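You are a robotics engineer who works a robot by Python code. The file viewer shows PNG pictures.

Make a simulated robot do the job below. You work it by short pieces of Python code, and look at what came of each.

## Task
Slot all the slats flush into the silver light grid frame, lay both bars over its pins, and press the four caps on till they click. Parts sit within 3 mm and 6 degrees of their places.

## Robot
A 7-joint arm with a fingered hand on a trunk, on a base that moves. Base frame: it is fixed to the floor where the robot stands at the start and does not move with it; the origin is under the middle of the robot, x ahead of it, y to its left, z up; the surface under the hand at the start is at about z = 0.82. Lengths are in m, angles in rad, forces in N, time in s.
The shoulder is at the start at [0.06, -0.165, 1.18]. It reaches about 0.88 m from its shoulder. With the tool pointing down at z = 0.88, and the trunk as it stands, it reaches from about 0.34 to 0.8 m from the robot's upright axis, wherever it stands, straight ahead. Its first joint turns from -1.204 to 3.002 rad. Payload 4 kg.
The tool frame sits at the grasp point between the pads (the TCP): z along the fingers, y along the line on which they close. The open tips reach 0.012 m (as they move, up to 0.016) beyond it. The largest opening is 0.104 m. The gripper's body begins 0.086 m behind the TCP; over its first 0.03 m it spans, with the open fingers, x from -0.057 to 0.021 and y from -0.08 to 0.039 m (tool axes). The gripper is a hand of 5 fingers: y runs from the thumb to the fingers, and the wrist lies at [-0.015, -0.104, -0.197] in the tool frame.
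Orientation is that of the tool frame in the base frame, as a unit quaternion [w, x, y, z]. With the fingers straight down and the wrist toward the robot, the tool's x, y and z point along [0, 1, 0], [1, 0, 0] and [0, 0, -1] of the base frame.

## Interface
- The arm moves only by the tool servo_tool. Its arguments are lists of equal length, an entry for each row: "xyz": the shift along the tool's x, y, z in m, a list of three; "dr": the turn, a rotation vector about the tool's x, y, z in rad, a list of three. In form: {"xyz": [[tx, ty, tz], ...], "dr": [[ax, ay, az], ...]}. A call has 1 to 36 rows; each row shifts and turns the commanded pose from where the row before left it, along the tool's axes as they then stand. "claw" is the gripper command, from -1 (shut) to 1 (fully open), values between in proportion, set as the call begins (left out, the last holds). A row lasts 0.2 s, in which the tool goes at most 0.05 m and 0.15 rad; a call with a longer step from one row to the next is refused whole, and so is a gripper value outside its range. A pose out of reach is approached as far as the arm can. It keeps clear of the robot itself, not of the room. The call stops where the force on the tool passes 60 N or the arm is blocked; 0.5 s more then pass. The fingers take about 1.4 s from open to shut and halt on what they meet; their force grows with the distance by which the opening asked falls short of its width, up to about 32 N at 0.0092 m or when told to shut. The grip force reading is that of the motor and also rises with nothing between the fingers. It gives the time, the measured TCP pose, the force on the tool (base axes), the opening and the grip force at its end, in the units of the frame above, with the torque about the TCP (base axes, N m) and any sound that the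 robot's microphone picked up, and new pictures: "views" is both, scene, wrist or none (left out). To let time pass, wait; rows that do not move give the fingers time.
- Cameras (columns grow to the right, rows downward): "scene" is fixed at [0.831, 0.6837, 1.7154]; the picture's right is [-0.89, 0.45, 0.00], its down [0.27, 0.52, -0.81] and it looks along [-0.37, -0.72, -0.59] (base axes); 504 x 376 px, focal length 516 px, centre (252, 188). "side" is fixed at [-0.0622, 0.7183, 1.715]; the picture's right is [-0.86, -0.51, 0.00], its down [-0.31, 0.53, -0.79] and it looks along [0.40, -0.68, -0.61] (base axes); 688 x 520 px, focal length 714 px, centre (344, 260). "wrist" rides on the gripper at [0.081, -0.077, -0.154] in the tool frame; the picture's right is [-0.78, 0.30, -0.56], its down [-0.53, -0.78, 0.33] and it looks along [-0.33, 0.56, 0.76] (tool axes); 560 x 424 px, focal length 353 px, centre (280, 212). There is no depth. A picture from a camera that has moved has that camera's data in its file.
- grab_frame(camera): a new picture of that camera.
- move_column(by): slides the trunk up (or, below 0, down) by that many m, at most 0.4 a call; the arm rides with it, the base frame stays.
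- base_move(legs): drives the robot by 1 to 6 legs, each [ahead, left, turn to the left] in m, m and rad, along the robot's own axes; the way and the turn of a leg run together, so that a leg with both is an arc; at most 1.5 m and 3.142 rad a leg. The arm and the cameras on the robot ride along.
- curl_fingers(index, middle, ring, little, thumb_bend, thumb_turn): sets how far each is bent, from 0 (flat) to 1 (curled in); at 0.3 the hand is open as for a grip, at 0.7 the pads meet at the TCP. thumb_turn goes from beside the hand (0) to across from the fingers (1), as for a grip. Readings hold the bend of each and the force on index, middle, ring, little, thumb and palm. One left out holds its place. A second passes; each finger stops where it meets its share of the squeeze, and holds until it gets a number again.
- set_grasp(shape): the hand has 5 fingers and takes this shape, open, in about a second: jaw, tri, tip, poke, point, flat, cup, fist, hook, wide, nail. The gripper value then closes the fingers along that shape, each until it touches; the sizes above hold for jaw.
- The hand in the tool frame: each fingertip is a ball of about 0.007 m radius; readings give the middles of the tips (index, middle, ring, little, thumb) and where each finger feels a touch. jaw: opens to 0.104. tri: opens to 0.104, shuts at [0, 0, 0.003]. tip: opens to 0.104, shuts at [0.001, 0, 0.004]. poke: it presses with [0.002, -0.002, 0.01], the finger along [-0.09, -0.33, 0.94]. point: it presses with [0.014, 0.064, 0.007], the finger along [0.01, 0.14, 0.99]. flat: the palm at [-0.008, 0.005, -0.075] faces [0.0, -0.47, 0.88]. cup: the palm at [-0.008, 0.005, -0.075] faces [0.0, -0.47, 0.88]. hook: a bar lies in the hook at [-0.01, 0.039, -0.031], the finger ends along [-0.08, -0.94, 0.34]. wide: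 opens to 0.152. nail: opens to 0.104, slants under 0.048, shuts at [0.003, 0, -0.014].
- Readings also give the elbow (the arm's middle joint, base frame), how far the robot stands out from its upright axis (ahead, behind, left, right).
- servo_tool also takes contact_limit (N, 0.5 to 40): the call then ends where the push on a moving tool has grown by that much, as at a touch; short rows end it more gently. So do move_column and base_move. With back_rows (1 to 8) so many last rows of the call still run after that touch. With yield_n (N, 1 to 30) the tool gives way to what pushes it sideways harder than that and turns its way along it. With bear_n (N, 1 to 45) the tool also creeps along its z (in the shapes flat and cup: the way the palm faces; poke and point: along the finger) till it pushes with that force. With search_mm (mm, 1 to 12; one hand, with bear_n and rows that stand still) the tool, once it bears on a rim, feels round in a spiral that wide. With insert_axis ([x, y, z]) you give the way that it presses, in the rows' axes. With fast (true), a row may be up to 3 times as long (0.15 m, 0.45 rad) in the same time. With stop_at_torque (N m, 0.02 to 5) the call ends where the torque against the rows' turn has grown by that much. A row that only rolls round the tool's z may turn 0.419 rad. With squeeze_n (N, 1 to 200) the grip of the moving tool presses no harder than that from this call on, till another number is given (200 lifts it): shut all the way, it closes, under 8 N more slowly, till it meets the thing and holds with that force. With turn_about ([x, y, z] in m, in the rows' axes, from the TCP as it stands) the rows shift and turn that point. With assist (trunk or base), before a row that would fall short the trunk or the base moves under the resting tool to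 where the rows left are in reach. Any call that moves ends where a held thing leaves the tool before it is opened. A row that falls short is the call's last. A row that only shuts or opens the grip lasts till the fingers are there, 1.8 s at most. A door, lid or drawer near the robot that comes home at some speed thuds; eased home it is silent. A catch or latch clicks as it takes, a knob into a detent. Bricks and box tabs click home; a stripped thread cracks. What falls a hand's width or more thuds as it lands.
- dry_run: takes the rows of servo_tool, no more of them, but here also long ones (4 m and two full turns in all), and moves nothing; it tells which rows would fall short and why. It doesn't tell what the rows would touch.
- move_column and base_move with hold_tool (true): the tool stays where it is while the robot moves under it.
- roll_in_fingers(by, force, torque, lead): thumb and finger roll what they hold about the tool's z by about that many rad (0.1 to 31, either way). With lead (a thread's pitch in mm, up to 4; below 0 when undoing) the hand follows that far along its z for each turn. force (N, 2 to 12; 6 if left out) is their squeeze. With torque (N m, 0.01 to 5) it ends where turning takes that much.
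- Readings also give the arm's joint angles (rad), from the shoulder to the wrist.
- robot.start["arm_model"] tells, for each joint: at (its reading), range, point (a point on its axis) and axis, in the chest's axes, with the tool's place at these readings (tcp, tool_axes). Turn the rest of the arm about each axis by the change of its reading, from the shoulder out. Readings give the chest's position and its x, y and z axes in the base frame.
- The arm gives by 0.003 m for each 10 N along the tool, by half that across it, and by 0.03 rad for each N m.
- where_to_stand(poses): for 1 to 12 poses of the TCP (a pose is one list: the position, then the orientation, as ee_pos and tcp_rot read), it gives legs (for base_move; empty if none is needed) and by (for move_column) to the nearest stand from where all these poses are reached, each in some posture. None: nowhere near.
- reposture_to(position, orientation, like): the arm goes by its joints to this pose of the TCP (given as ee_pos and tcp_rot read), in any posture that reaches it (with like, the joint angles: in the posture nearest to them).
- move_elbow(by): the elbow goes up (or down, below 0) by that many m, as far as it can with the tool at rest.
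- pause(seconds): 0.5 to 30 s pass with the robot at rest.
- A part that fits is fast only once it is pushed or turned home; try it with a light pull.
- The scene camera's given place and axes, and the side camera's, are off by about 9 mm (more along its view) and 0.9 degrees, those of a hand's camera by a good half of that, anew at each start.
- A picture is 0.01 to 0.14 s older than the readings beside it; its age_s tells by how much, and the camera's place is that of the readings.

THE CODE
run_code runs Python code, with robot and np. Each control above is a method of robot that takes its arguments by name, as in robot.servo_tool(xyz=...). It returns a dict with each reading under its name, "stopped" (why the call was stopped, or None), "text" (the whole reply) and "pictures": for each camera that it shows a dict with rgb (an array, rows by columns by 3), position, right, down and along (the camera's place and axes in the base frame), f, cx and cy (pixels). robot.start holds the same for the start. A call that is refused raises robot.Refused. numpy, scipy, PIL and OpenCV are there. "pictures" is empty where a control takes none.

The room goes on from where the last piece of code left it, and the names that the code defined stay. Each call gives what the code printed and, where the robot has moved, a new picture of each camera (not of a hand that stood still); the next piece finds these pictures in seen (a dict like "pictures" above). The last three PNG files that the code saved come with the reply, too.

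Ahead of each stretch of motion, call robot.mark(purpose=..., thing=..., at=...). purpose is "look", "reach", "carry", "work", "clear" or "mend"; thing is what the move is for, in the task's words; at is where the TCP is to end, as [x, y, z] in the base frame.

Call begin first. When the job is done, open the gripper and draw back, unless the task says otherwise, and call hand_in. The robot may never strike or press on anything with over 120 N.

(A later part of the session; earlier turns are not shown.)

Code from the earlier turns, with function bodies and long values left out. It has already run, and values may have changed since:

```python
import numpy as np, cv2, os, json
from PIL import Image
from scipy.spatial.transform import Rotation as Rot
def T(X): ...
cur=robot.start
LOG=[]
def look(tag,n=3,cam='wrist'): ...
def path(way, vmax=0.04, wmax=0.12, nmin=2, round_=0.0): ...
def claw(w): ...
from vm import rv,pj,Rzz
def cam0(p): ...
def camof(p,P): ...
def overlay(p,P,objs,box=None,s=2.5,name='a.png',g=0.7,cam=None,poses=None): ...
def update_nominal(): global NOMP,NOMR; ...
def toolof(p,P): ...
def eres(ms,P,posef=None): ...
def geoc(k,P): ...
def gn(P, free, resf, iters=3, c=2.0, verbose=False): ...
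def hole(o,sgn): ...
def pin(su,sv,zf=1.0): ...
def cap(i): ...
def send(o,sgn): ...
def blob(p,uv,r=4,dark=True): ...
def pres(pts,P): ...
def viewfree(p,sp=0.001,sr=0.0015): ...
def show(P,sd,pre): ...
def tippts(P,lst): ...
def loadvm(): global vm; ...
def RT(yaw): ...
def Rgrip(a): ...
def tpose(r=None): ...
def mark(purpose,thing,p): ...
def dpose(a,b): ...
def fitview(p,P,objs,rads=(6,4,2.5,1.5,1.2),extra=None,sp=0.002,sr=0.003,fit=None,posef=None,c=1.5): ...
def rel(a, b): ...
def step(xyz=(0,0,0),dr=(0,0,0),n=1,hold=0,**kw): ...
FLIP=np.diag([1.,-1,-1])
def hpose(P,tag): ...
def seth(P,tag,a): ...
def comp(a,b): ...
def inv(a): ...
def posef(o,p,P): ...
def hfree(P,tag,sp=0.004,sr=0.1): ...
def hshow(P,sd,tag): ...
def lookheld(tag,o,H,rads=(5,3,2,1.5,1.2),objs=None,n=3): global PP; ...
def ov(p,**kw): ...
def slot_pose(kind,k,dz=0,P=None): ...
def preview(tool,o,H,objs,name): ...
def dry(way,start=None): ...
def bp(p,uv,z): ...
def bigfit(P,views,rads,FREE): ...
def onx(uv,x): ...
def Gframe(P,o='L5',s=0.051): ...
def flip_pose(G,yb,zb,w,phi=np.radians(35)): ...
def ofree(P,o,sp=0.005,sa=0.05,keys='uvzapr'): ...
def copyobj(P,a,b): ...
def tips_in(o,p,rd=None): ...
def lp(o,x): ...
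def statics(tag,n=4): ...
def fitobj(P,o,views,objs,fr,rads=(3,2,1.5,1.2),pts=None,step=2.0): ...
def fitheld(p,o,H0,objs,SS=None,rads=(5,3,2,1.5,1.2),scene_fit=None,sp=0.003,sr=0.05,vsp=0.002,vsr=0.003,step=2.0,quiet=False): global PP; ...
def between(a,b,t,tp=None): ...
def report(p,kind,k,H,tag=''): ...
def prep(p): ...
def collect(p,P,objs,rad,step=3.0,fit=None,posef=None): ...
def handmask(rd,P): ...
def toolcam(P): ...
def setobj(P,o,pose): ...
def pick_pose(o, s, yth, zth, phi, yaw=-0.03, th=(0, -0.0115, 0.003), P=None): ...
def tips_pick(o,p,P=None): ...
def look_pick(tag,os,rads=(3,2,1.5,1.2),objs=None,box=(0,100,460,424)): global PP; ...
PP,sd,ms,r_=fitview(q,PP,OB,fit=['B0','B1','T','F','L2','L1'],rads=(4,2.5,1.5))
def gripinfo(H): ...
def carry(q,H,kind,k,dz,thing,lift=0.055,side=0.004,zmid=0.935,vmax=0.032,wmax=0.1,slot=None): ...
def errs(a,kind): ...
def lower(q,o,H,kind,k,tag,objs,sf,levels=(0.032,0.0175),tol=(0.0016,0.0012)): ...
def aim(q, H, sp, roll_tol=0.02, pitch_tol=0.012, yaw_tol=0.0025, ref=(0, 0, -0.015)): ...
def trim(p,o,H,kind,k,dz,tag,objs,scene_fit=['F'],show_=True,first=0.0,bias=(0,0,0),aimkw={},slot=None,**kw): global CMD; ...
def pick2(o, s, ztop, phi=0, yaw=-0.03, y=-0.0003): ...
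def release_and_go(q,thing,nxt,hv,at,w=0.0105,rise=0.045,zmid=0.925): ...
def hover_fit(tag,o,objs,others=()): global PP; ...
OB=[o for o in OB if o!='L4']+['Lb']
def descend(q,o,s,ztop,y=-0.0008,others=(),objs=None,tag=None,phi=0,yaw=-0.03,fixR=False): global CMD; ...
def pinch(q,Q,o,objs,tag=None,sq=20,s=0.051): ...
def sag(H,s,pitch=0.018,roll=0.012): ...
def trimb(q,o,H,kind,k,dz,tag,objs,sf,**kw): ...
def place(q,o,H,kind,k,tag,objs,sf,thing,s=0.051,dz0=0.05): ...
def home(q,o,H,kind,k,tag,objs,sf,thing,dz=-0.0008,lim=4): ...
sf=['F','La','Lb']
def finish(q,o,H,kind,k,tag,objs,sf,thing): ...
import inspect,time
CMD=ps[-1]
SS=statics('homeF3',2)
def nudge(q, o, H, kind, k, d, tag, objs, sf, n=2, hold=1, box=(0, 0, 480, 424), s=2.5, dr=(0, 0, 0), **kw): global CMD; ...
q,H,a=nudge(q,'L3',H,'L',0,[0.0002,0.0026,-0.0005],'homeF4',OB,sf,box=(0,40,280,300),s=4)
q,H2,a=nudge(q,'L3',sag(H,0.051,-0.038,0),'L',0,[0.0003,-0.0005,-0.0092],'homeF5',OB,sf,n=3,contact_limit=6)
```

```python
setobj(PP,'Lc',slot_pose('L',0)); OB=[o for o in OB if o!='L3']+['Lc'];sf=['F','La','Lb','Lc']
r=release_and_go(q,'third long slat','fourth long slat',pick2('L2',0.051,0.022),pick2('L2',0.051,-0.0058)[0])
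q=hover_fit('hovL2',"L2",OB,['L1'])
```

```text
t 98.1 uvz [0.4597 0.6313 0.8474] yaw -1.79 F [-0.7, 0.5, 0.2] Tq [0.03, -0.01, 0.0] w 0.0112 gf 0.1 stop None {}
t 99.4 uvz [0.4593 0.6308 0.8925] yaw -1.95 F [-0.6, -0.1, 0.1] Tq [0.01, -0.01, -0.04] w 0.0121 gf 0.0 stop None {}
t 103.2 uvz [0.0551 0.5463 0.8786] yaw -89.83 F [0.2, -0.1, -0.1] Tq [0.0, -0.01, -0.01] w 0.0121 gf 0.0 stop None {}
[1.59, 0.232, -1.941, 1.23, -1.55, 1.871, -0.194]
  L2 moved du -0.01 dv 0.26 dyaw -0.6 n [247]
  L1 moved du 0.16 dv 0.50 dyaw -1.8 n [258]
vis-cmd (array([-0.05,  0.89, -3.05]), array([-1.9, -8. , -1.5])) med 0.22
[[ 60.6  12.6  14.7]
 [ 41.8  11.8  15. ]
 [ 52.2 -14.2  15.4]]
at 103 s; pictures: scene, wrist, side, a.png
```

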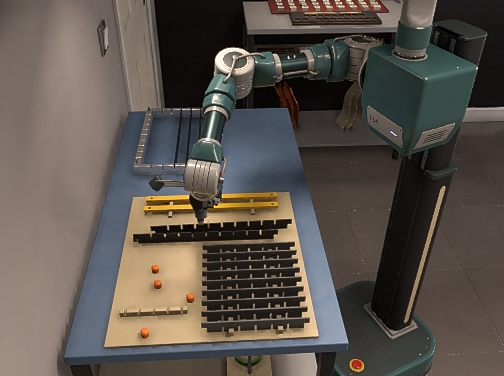

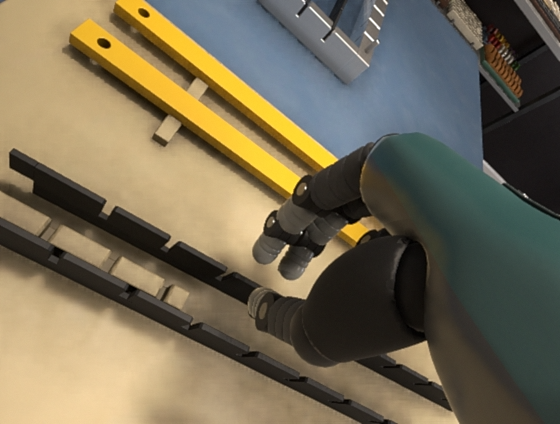

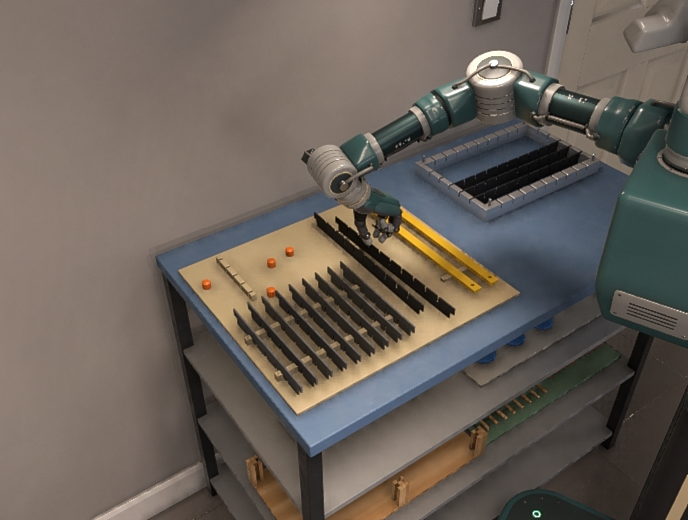

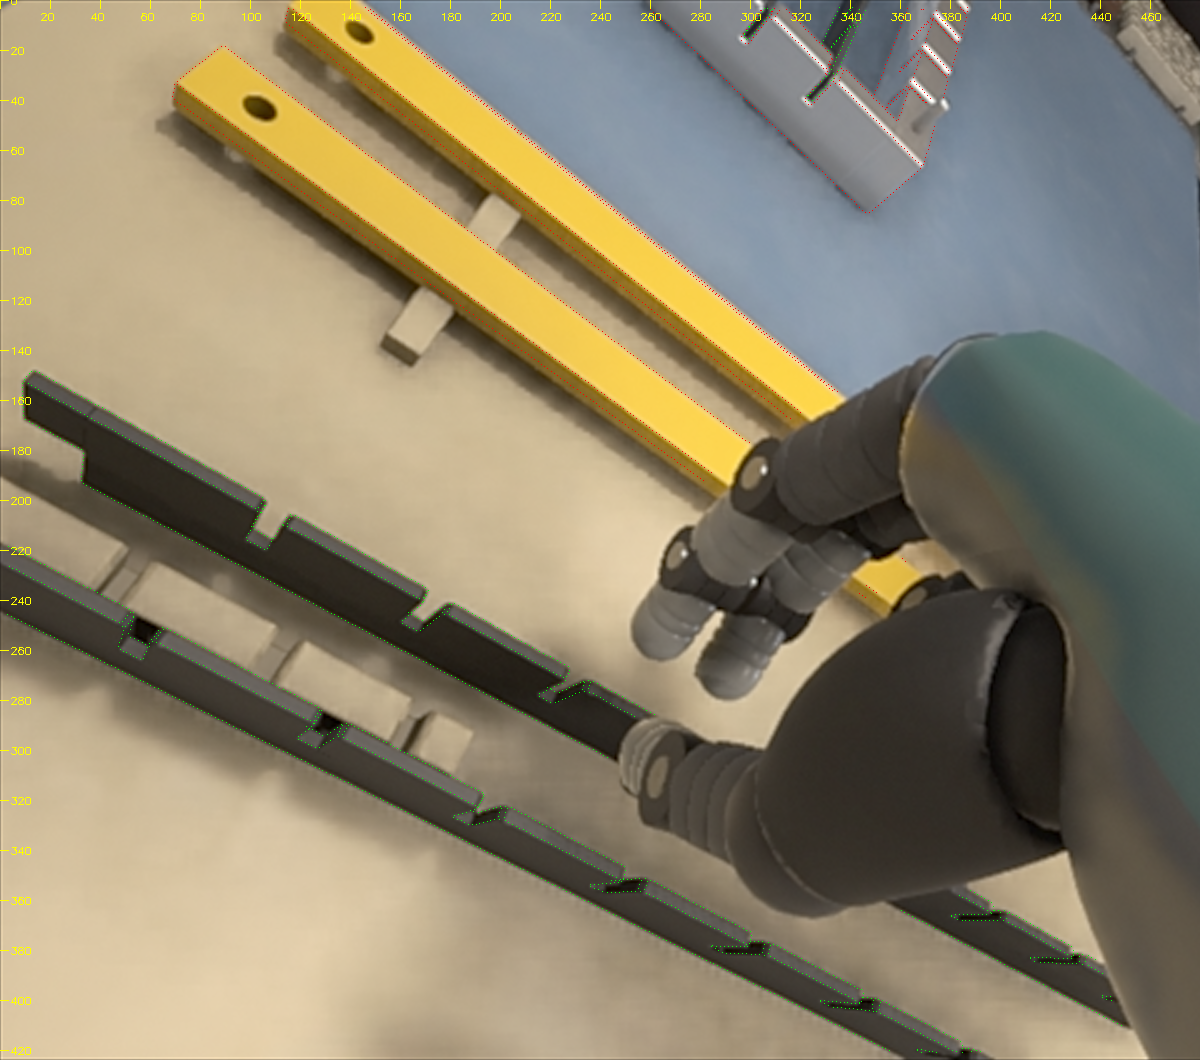

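```python
q,Q=descend(q,'L2',0.051,-0.006,others=['L1'])
```

```text
t 105.6 uvz [0.0556 0.5453 0.8521] yaw -89.72 F [-0.9, -0.1, 0.1] Tq [0.01, -0.01, -0.02] w 0.0121 gf 0.0 stop None {}
vis-cmd (array([0.86, 0.  , 0.4 ]), array([-2.3,  5.7,  2.2]))
  L2 moved du -0.03 dv 0.02 dyaw 0.7 roll 4.5
  L1 moved du -0.11 dv -0.21 dyaw 0.8 roll 6.8
[[ 60.   13.9  -9.9]
 [ 41.1  13.2  -9.6]
 [ 51.5 -12.8  -9. ]]
at 106 s; pictures: scene, wrist, side, a.png
```

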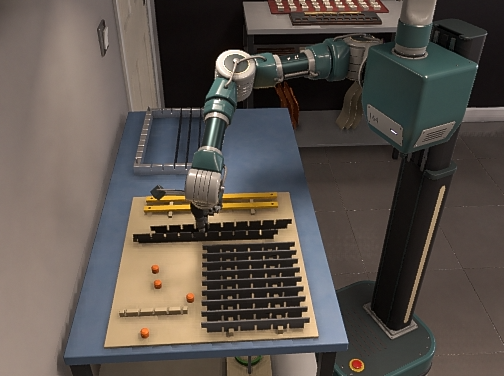

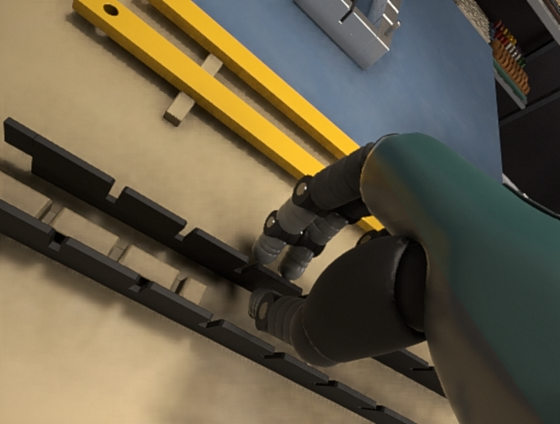

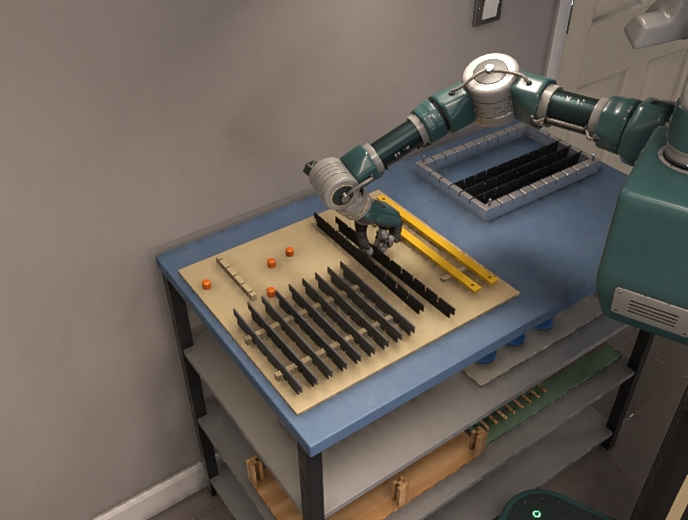

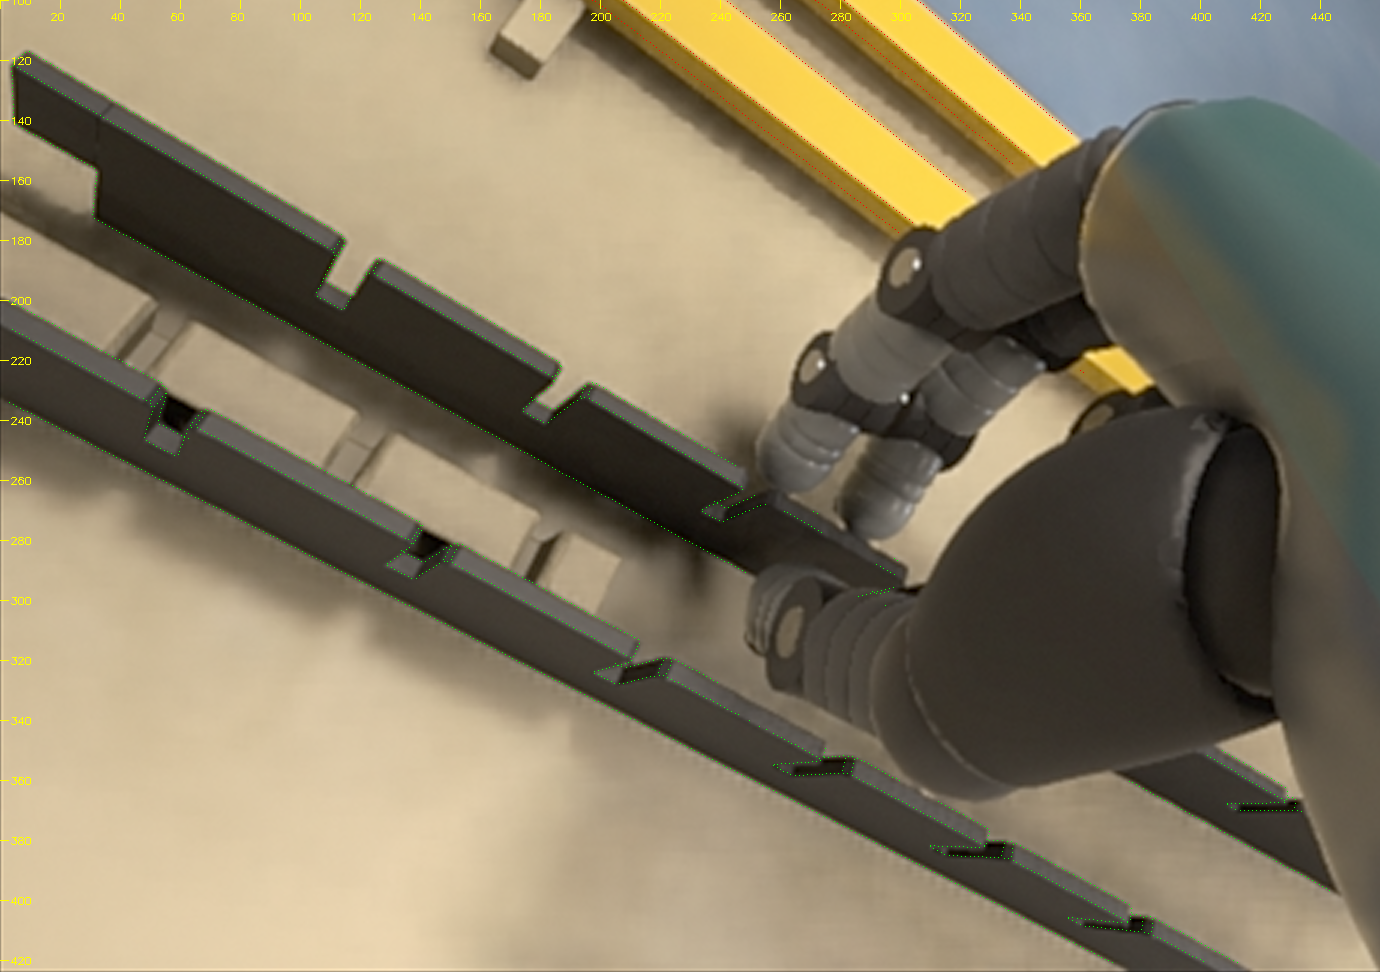

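```python
q,H=pinch(q,Q,'L2',OB);print(np.round(np.array(cur['fingertips'])[[0,1,4]]*1000,1).tolist())
```

```text
t 106.9 uvz [0.0555 0.5453 0.8519] yaw -89.72 F [0.4, -0.3, 0.5] Tq [-0.01, -0.01, 0.02] w 0.0006 gf 19.5 stop None {}
[8.4, 9.9, 0.0, 0.0, 18.3, 0.1] [[0.0086, 0.0014, 0.0032], [-0.0052, 0.0019, 0.0026], None, None, [0.0011, -0.0014, 0.0027]]
gripL2 in hand: x=-50.77±0.05 y=1.62±0.13 z=-6.08±0.26 roll=91.60±1.71 pitch=7.73±1.73 yaw=-10.65±0.81
  view 0.9±0.1 0.3±0.2 0.3±0.1 0.6±1.0 -3.4±0.6 -2.1±0.4 | vis-cmd (array([ 1.69,  0.04, -0.72]), array([-2. ,  2.6,  1.6])) {'L2wr': 343, 'L1wr': 272, 'B0wr': 183, 'B1wr': 150, 'Fwr': 69, 'Lawr': 6} med 0.15
  pinch point in part frame (s, side, height) [50.7  0.2 -9.5]
[[8.0, 6.3, 3.7], [-5.8, 6.3, 2.6], [0.2, -6.3, 2.3]]
at 107 s; pictures: scene, wrist, side, b.png
```

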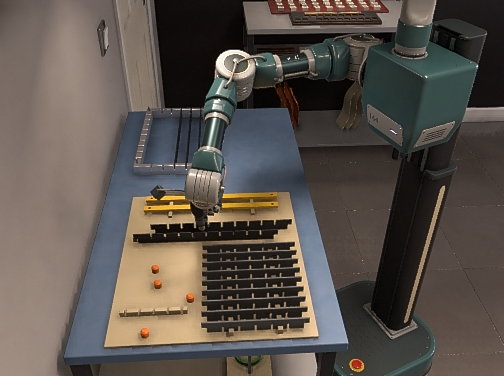

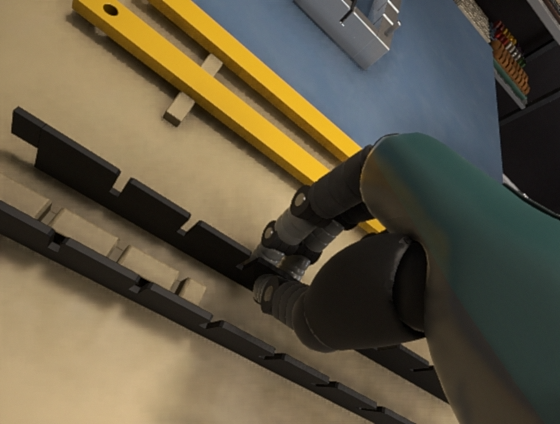

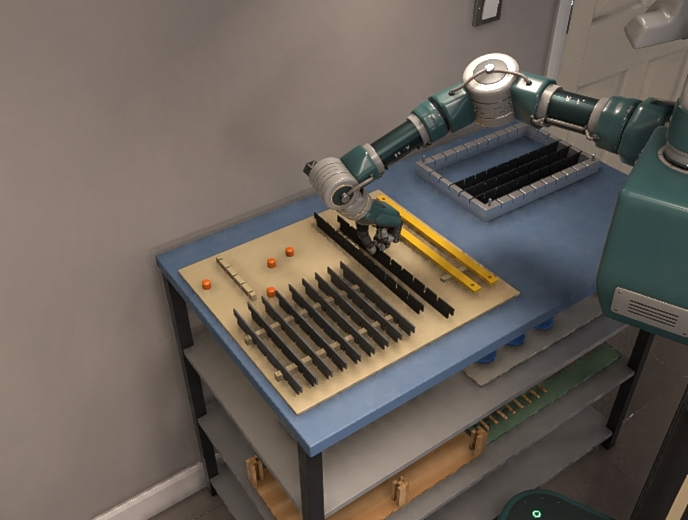

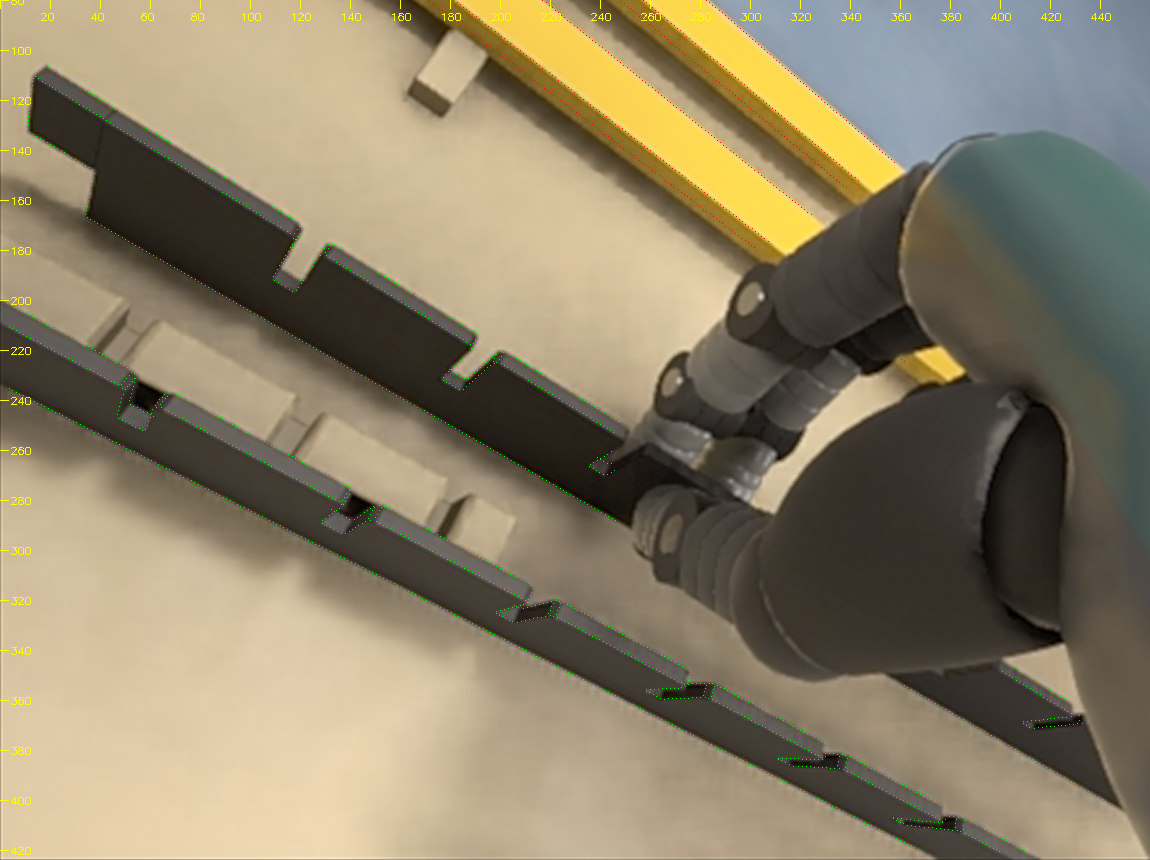

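```python
q,H,a,ok=place(q,'L2',H,'L',1,'F6',OB,sf,'fourth long slat');print(ok,errs(a,'L') if a else None)
```

```text
t 108.3 uvz [0.0578 0.5444 0.9081] yaw -89.72 F [0.0, 0.3, -0.7] Tq [0.0, 0.01, -0.03] w 0.0001 gf 19.6 stop None {}
t 112.6 uvz [0.4584 0.6621 0.8994] yaw -1.26 F [0.3, 0.1, -0.2] Tq [0.01, -0.04, 0.03] w 0.0009 gf 19.9 stop None {}
[1.888, 1.566, -2.173, 1.777, -2.29, 0.78, -2.147] [9.9, 8.1, 0.1, 0.0, 18.0, 0.0]
hovF6 in hand: x=-51.37±0.06 y=-5.28±0.08 z=-4.39±0.17 roll=17.02±1.65 pitch=7.32±1.48 yaw=85.13±0.66
  view -0.2±0.2 -1.1±0.2 2.4±0.2 5.0±0.8 5.8±1.0 3.5±0.4 | vis-cmd (array([-0.72, -3.  ,  1.99]), array([ 6.5,  1.5, -1.4])) {'L2wr': 328, 'Fwr': 260, 'Lbwr': 124, 'Lcwr': 189, 'L2sc': 22, 'L2si': 83} med 0.27
  pinch point in part frame (s, side, height) [51.6 -1.  -7.8]
  vs slot: centre [ 0.29 10.01 50.41] rpy [-94.7   6.3 -98.5] tab bottoms +x [174.    -8.59  34.39] -x [-173.87   25.8    36.58]
False (np.float64(0.025800314223316648), np.float64(0.00017087748897065064), np.float64(-0.002190307918884901))
at 113 s; pictures: scene, wrist, side, a.png
```

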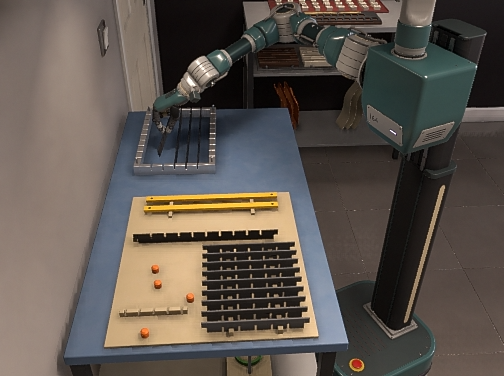

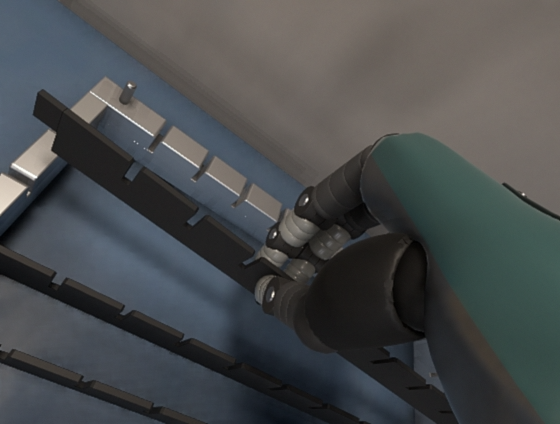

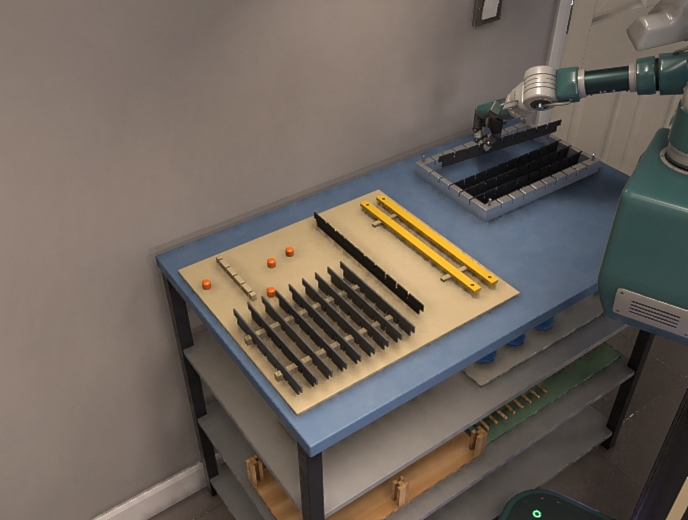

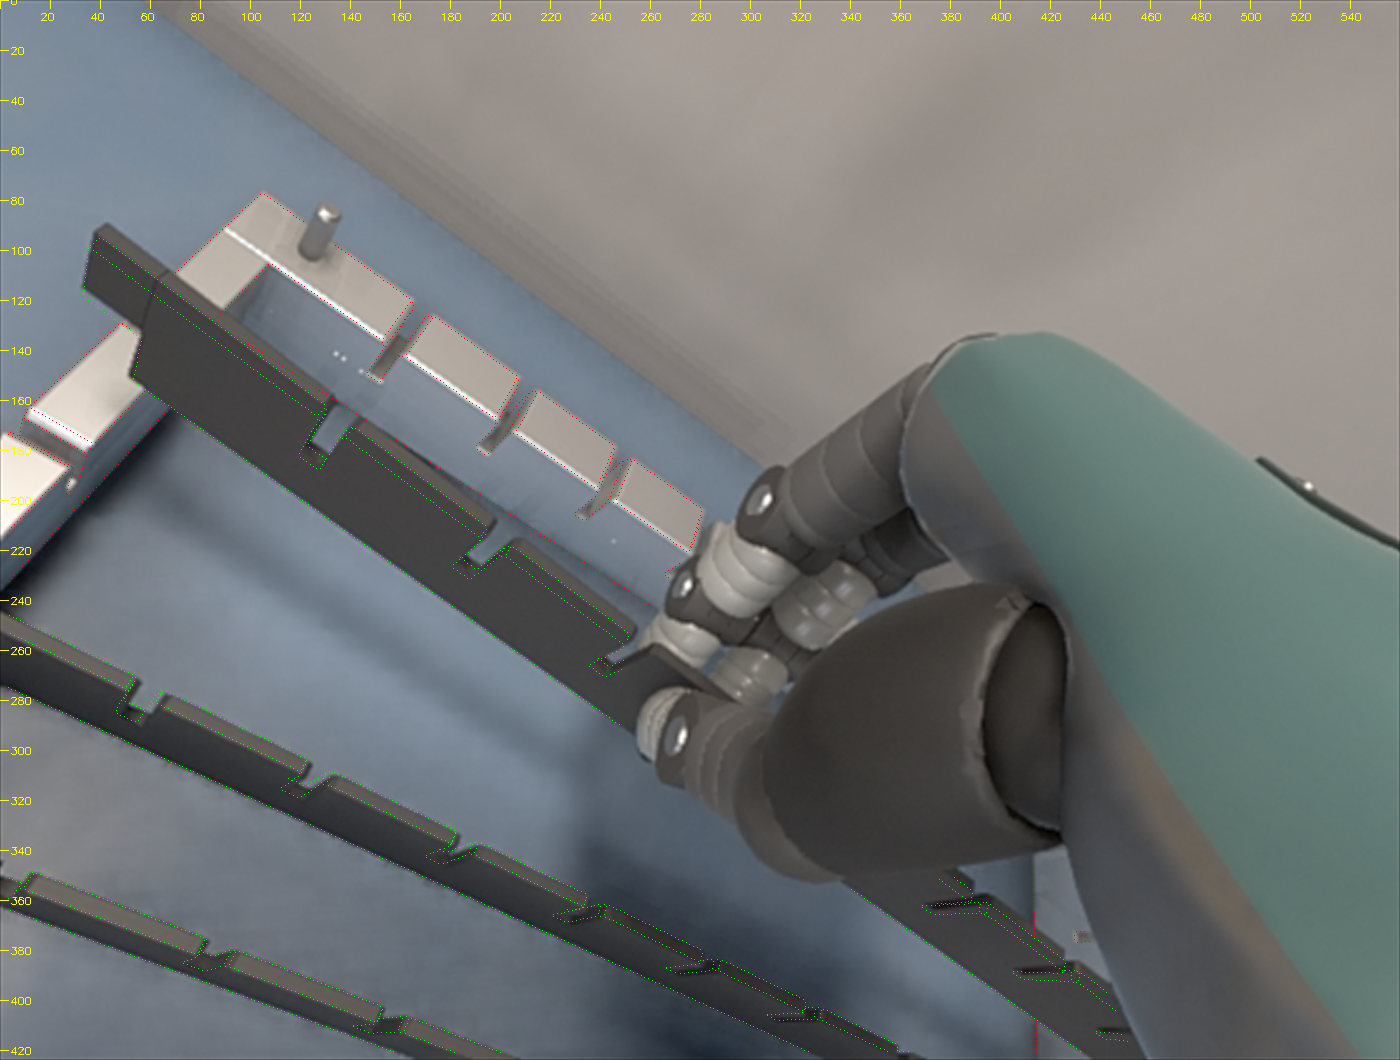

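```python
def reroll(H,roll,zb=-0.03):
    # same bottom edge in the picture, another roll
    e=Rot.from_matrix(H[1]@FLIP.T).as_euler('xyz');g=H[0]+H[1]@[0,0,zb]
    R=Rot.from_euler('xyz',[roll,e[1],e[2]]).as_matrix()@FLIP
    return g-R@[0,0,zb],R
def hroll(H): return Rot.from_matrix(H[1]@FLIP.T).as_euler('xyz')[0]
_fitheld0=fitheld
def fitheld(p,o,H0,objs,SS=None,roll0=0.115,**kw):
    if o[0] not in 'LS': return _fitheld0(p,o,H0,objs,SS,**kw)
    quiet=kw.pop('quiet',False)
    H=_fitheld0(p,o,H0,objs,SS,quiet=True,**kw)
    kw['rads']=(2,1.5,1.2)
    if hroll(H)<roll0-0.05:
        def score(H_):
            ms=collect(p,PP,objs,1.2,fit=[o],step=2.0,posef=posef);r=eres(ms,PP,posef);return np.sum(np.abs(r)<0.6)
        s0=score(H);best=(s0,H)
        for dzz in (0.0015,0.003):
            Hs=reroll(H,roll0);Hs=(Hs[0]+Hs[1]@[0,0,dzz*0.5],Hs[1])
            k2=dict(kw);k2['rads']=(4,3,2,1.5,1.2)
            H2=_fitheld0(p,o,Hs,objs,SS,quiet=True,**k2);s2=score(H2)
            print('  refit: roll %.0f (%d) -> %.0f (%d)'%(hroll(H)*1000,s0,hroll(H2)*1000,s2))
            if s2>best[0]: best=(s2,H2)
        H=best[1]
    return _fitheld0(p,o,H,objs,SS,quiet=quiet,**kw)
print(hroll(H))
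H=fitheld(q,'L2',H,OB,q['SS'],scene_fit=sf,rads=(2,1.5,1.2));gripinfo(H);a=report(q,'L',1,H);ov(q,objs=OB,box=(0,0,480,424),s=2.5,name='a.png')
for L_ in LOG[-3:]: print(L_['time'],L_['finger forces'],L_['bend'],np.round(np.array(L_['fingertips'])[[0,1,4]]*1000,1).tolist())
```

```text
0.017021329493390226
  refit: roll 17 (278) -> 106 (258)
  refit: roll 17 (278) -> 106 (257)
hovF6 in hand: x=-51.37±0.06 y=-5.29±0.08 z=-4.41±0.17 roll=16.88±1.65 pitch=7.30±1.48 yaw=85.15±0.66
  view -0.2±0.2 -1.1±0.2 2.4±0.2 5.0±0.8 5.8±1.0 3.5±0.4 | vis-cmd (array([-0.71, -3.  ,  1.99]), array([ 6.5,  1.5, -1.4])) {'L2wr': 328, 'Fwr': 260, 'Lbwr': 124, 'Lcwr': 189, 'L2sc': 22, 'L2si': 83} med 0.28
  pinch point in part frame (s, side, height) [51.6 -1.  -7.8]
  vs slot: centre [ 0.3  10.02 50.42] rpy [-94.8   6.3 -98.6] tab bottoms +x [174.    -8.58  34.39] -x [-173.87   25.81   36.59]
106.9 [8.4, 9.9, 0.0, 0.0, 18.3, 0.1] [0.7, 0.7, 0.98, 0.99, 0.7, 1.0] [[8.0, 6.3, 3.7], [-5.8, 6.3, 2.6], [0.2, -6.3, 2.3]]
108.3 [8.4, 9.6, 0.0, 0.0, 18.0, 0.0] [0.7, 0.7, 1.0, 1.0, 0.7, 1.0] [[8.7, 4.9, 3.6], [-6.6, 5.9, 2.9], [1.2, -6.0, 2.1]]
112.6 [9.9, 8.1, 0.1, 0.0, 18.0, 0.0] [0.7, 0.71, 1.0, 1.0, 0.7, 1.0] [[5.3, 6.6, 2.8], [-12.8, 5.1, 3.8], [-0.9, -5.7, 1.6]]
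at 113 s; pictures: a.png
```

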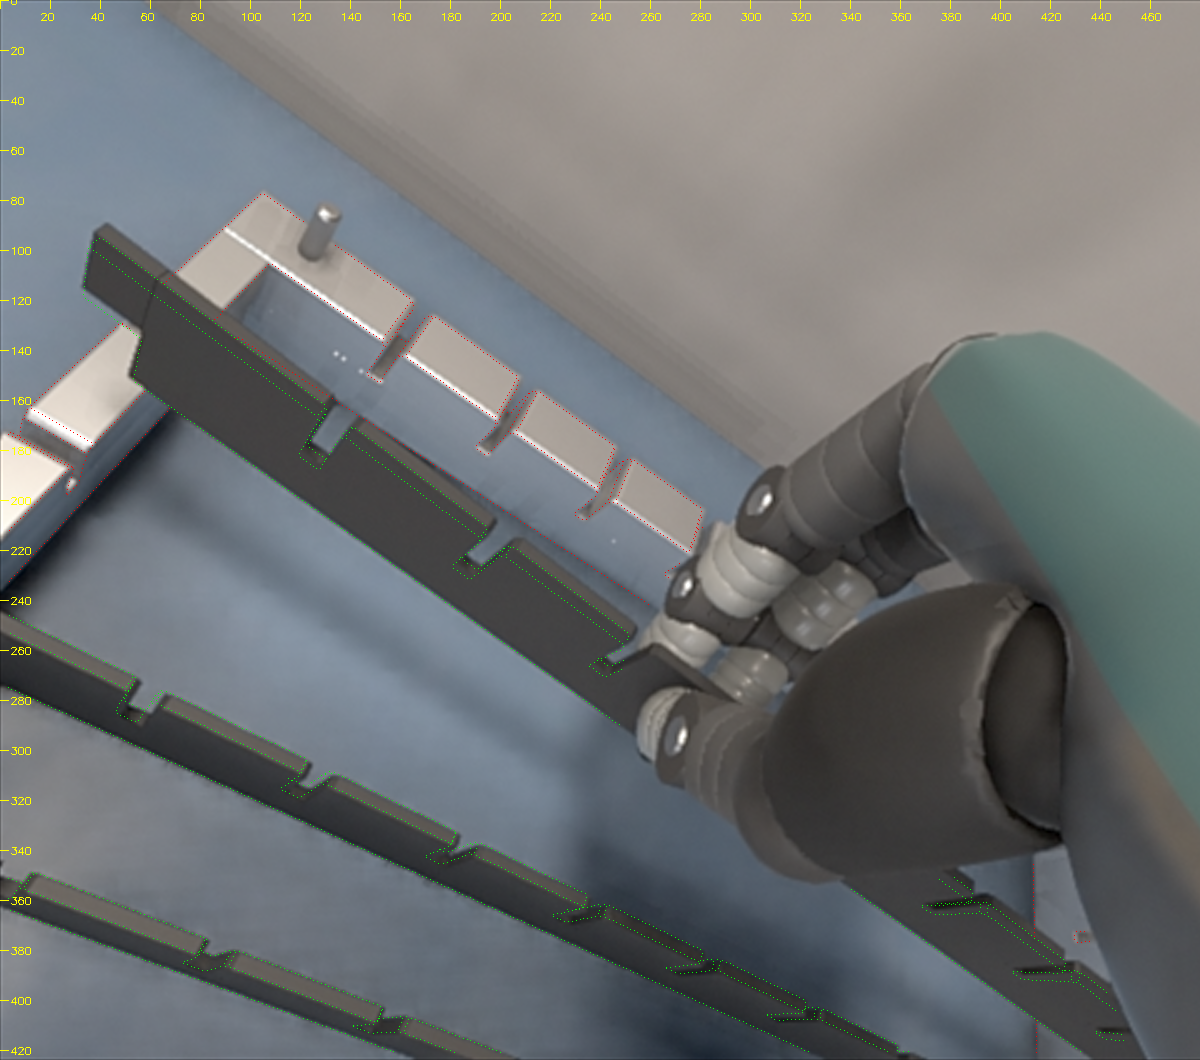

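```python
def fitheld(p,o,H0,objs,SS=None,roll0=0.115,**kw):
    if o[0] not in 'LS': return _fitheld0(p,o,H0,objs,SS,**kw)
    quiet=kw.pop('quiet',False)
    H=_fitheld0(p,o,H0,objs,SS,quiet=True,**kw)
    kw['rads']=(1.5,1.2)
    if hroll(H)<roll0-0.05:
        def score(H_):
            ms=collect(p,PP,objs,1.2,fit=[o],step=2.0,posef=posef);r=eres(ms,PP,posef);return np.sum(np.abs(r)<0.6)
        s0=score(H);best=(s0*0.8,H)
        for dzz in (0.0015,0.003):
            Hs=reroll(H,roll0);Hs=(Hs[0]+Hs[1]@[0,0,dzz*0.5],Hs[1])
            k2=dict(kw);k2['rads']=(4,3,2,1.5,1.2)
            H2=_fitheld0(p,o,Hs,objs,SS,quiet=True,**k2);s2=score(H2)
            print('  refit: roll %.0f (%d) -> %.0f (%d)'%(hroll(H)*1000,s0,hroll(H2)*1000,s2))
            if s2>best[0]: best=(s2,H2)
        H=best[1]
    return _fitheld0(p,o,H,objs,SS,quiet=quiet,**kw)
H=fitheld(q,'L2',H,OB,q['SS'],scene_fit=sf,rads=(2,1.5,1.2));gripinfo(H);a=report(q,'L',1,H);ov(q,objs=OB,box=(0,0,480,424),s=2.5,name='a.png')
```

```text
refit: roll 17 (278) -> 106 (258)
  refit: roll 17 (278) -> 106 (257)
hovF6 in hand: x=-51.72±0.05 y=-3.53±0.07 z=-5.98±0.14 roll=105.53±1.66 pitch=19.67±1.22 yaw=79.44±0.60
  view -0.2±0.2 -1.2±0.2 2.2±0.1 5.4±0.8 5.9±0.9 3.5±0.4 | vis-cmd (array([-0.73, -2.99,  1.87]), array([ 6.9,  1.6, -1.3])) {'L2wr': 353, 'Fwr': 259, 'Lbwr': 123, 'Lcwr': 190, 'L2sc': 28, 'L2si': 85} med 0.31
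  pinch point in part frame (s, side, height) [ 51.7  -0.5 -10. ]
  vs slot: centre [-3.000e-02  8.440e+00  5.206e+01] rpy [ -6.5  -5.5 -91.5] tab bottoms +x [174.09  -7.63  38.02] -x [-174.01   24.3    36.1 ]
at 113 s; pictures: a.png
```

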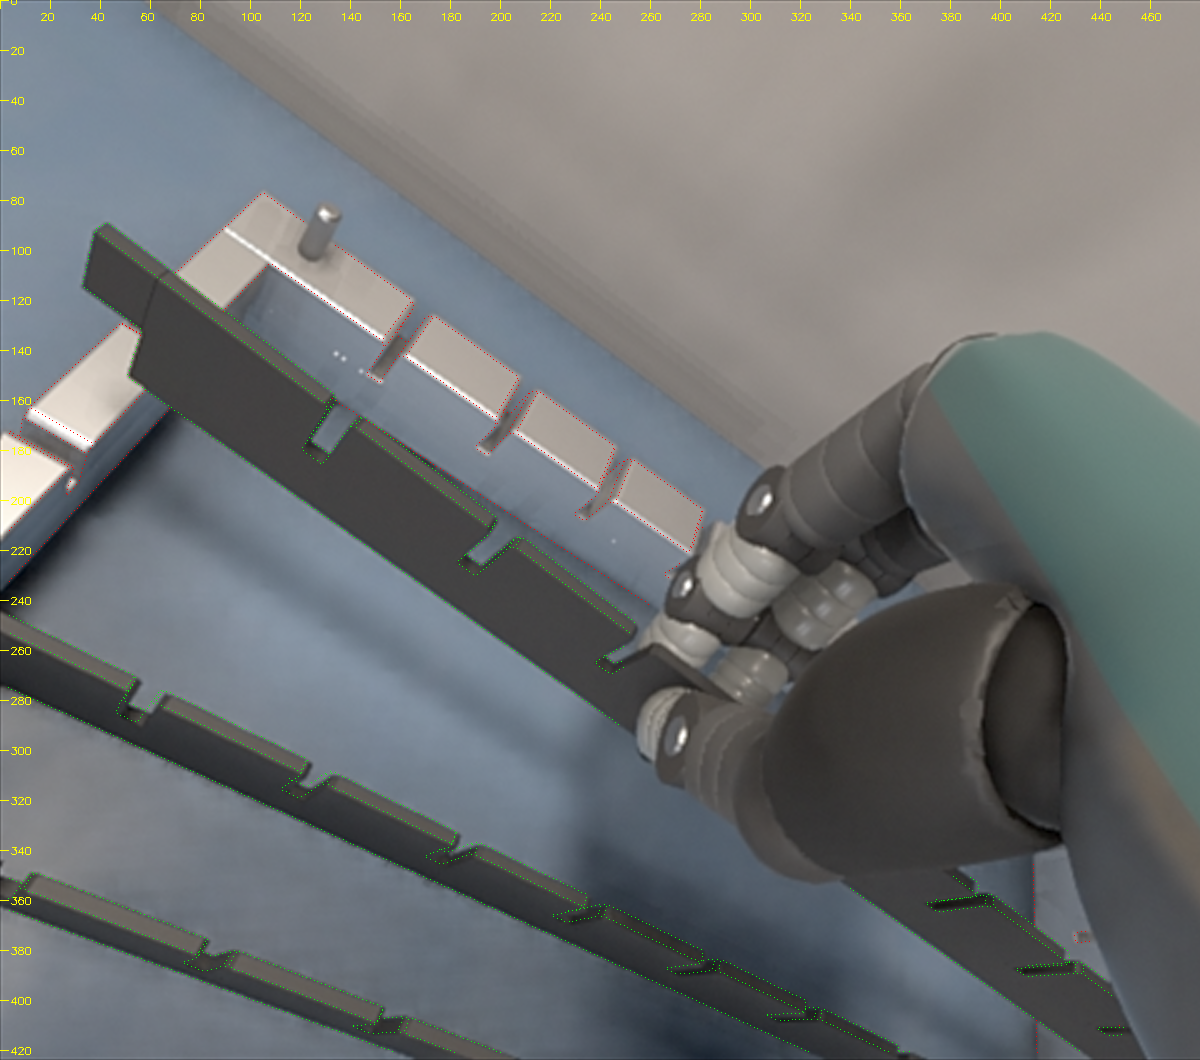

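```python
q,H,a=trimb(q,'L2',H,'L',1,0.033,'lowF6',OB,sf,wmax=0.04);print(errs(a,'L'),cur['finger forces'],np.round(np.array(cur['fingertips'])[[0,1,4]]*1000,1).tolist())
```

```text
t 114.6 uvz [0.4564 0.6669 0.8804] yaw 4.27 F [-1.2, 0.2, 0.9] Tq [0.06, 0.02, -0.02] w 0.0 gf 20.3 stop None {}
lowF6 in hand: x=-50.00±0.49 y=-0.02±0.49 z=-1.91±0.74 roll=229.27±11.17 pitch=14.74±7.15 yaw=85.77±4.22
  view -1.6±0.4 -1.4±0.3 5.1±0.4 0.6±2.0 -1.7±1.7 -5.4±1.2 | vis-cmd (array([-0.05, -1.54,  2.58]), array([-6.4, -4.3, -5.1])) {'L2wr': 13, 'Fwr': 212, 'Lbwr': 3, 'Lcwr': 8, 'L2sc': 9, 'L2si': 19} med 0.31
  asked (array([ -0.12,   3.71, -19.06]), array([-0.2, -0.1, 94. ])) got (array([ -0.17,   2.17, -16.48]), array([-6.7, -4. , 88.9]))
  vs slot: centre [ 1.89 -2.13 32.07] rpy [123.5   3.1  -9.4] tab bottoms +x [176.64  -1.92  16.66] -x [-172.92    1.35   17.72]
(np.float64(0.00216409829325262), np.float64(0.0018397068670818364), np.float64(-0.0010662182346299204)) [7.9, 9.3, 0.0, 0.0, 17.2, 0.0] [[10.5, 3.3, 3.1], [-7.5, 6.9, 4.0], [-2.6, -7.4, 1.6]]
at 115 s; pictures: scene, wrist, side, a.png
```

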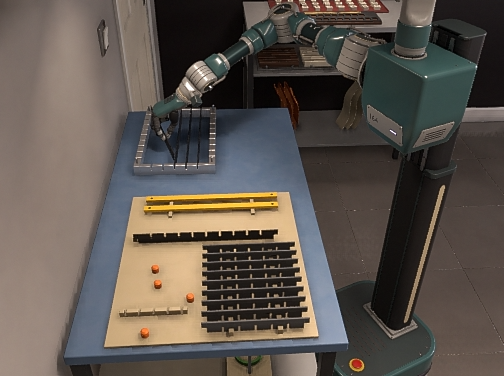

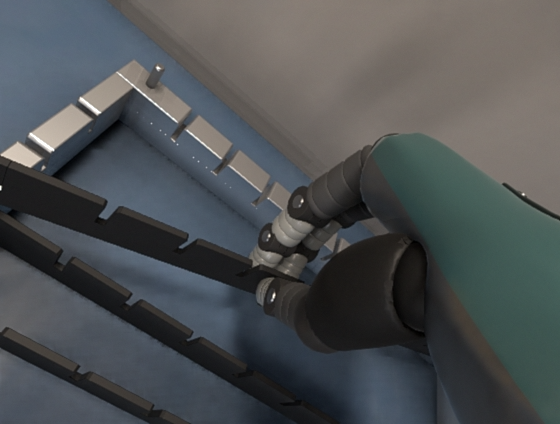

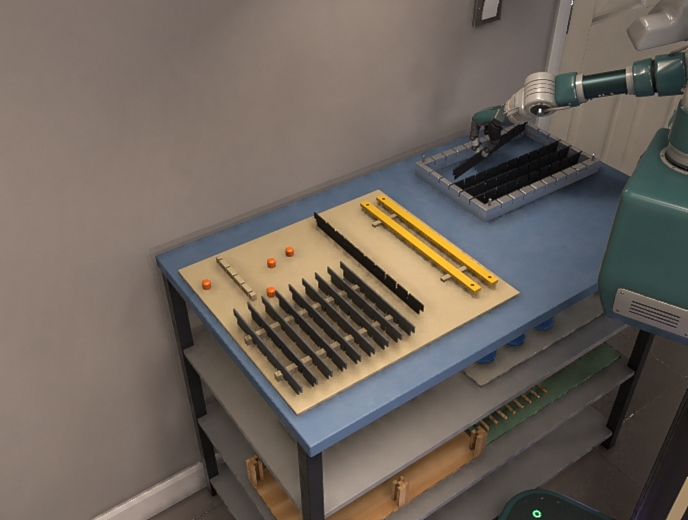

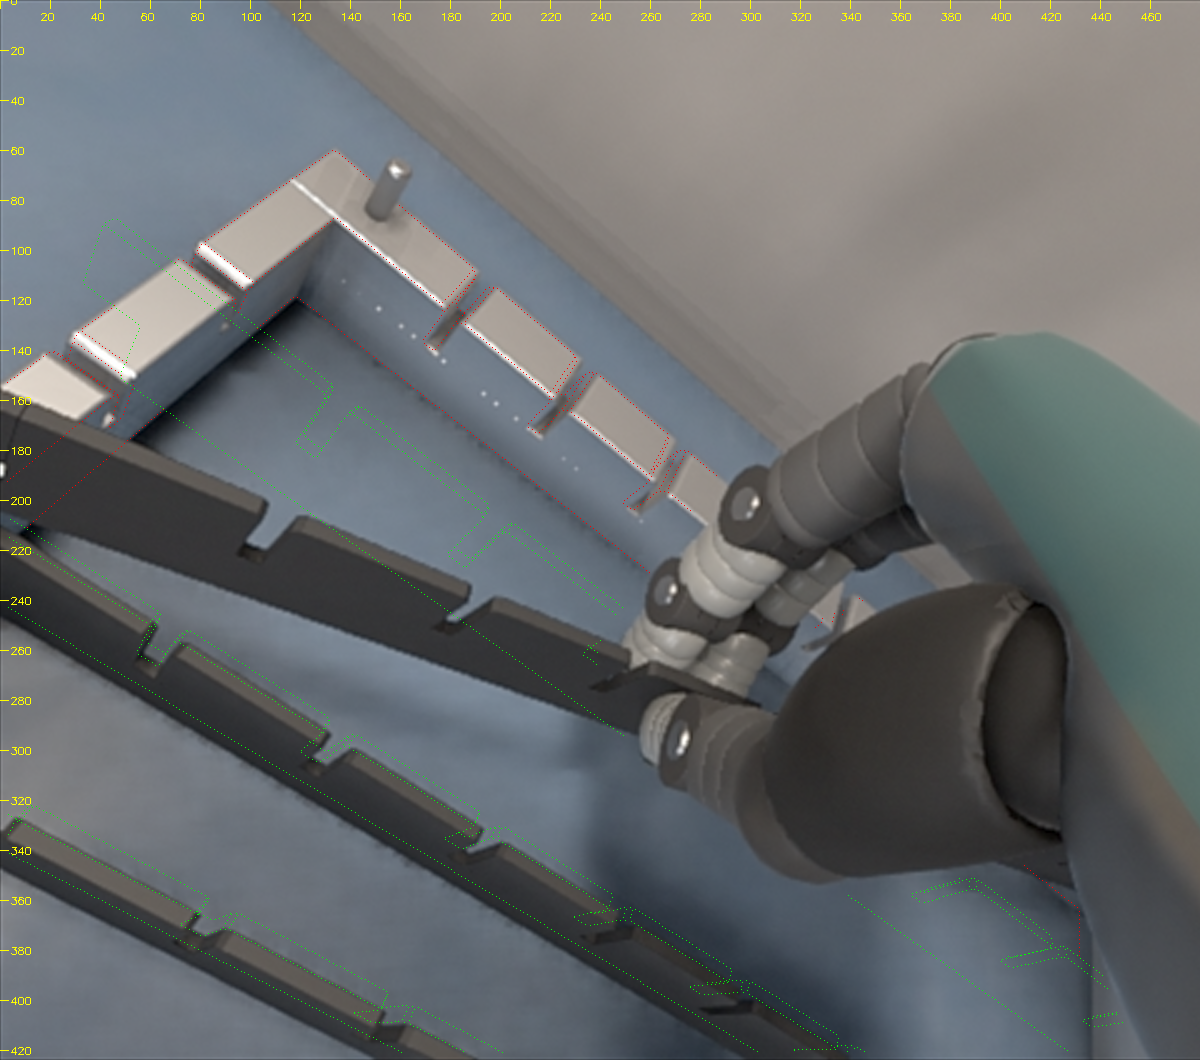

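```python
fr_=[]
for i in range(4):
    r_=robot.grab_frame(camera='wrist');p_=r_['pictures']['wrist'] if 'pictures' in r_ else r_
    fr_.append(np.asarray(p_['rgb']));print(r_.get('time'),r_.get('finger forces'),r_.get('fingertips'))
    time.sleep(0.15)
Image.fromarray(np.vstack([np.hstack(fr_[:2]),np.hstack(fr_[2:])])).save('a.png')
```

```text
None None None
None None None
None None None
None None None
at 115 s; pictures: a.png
```

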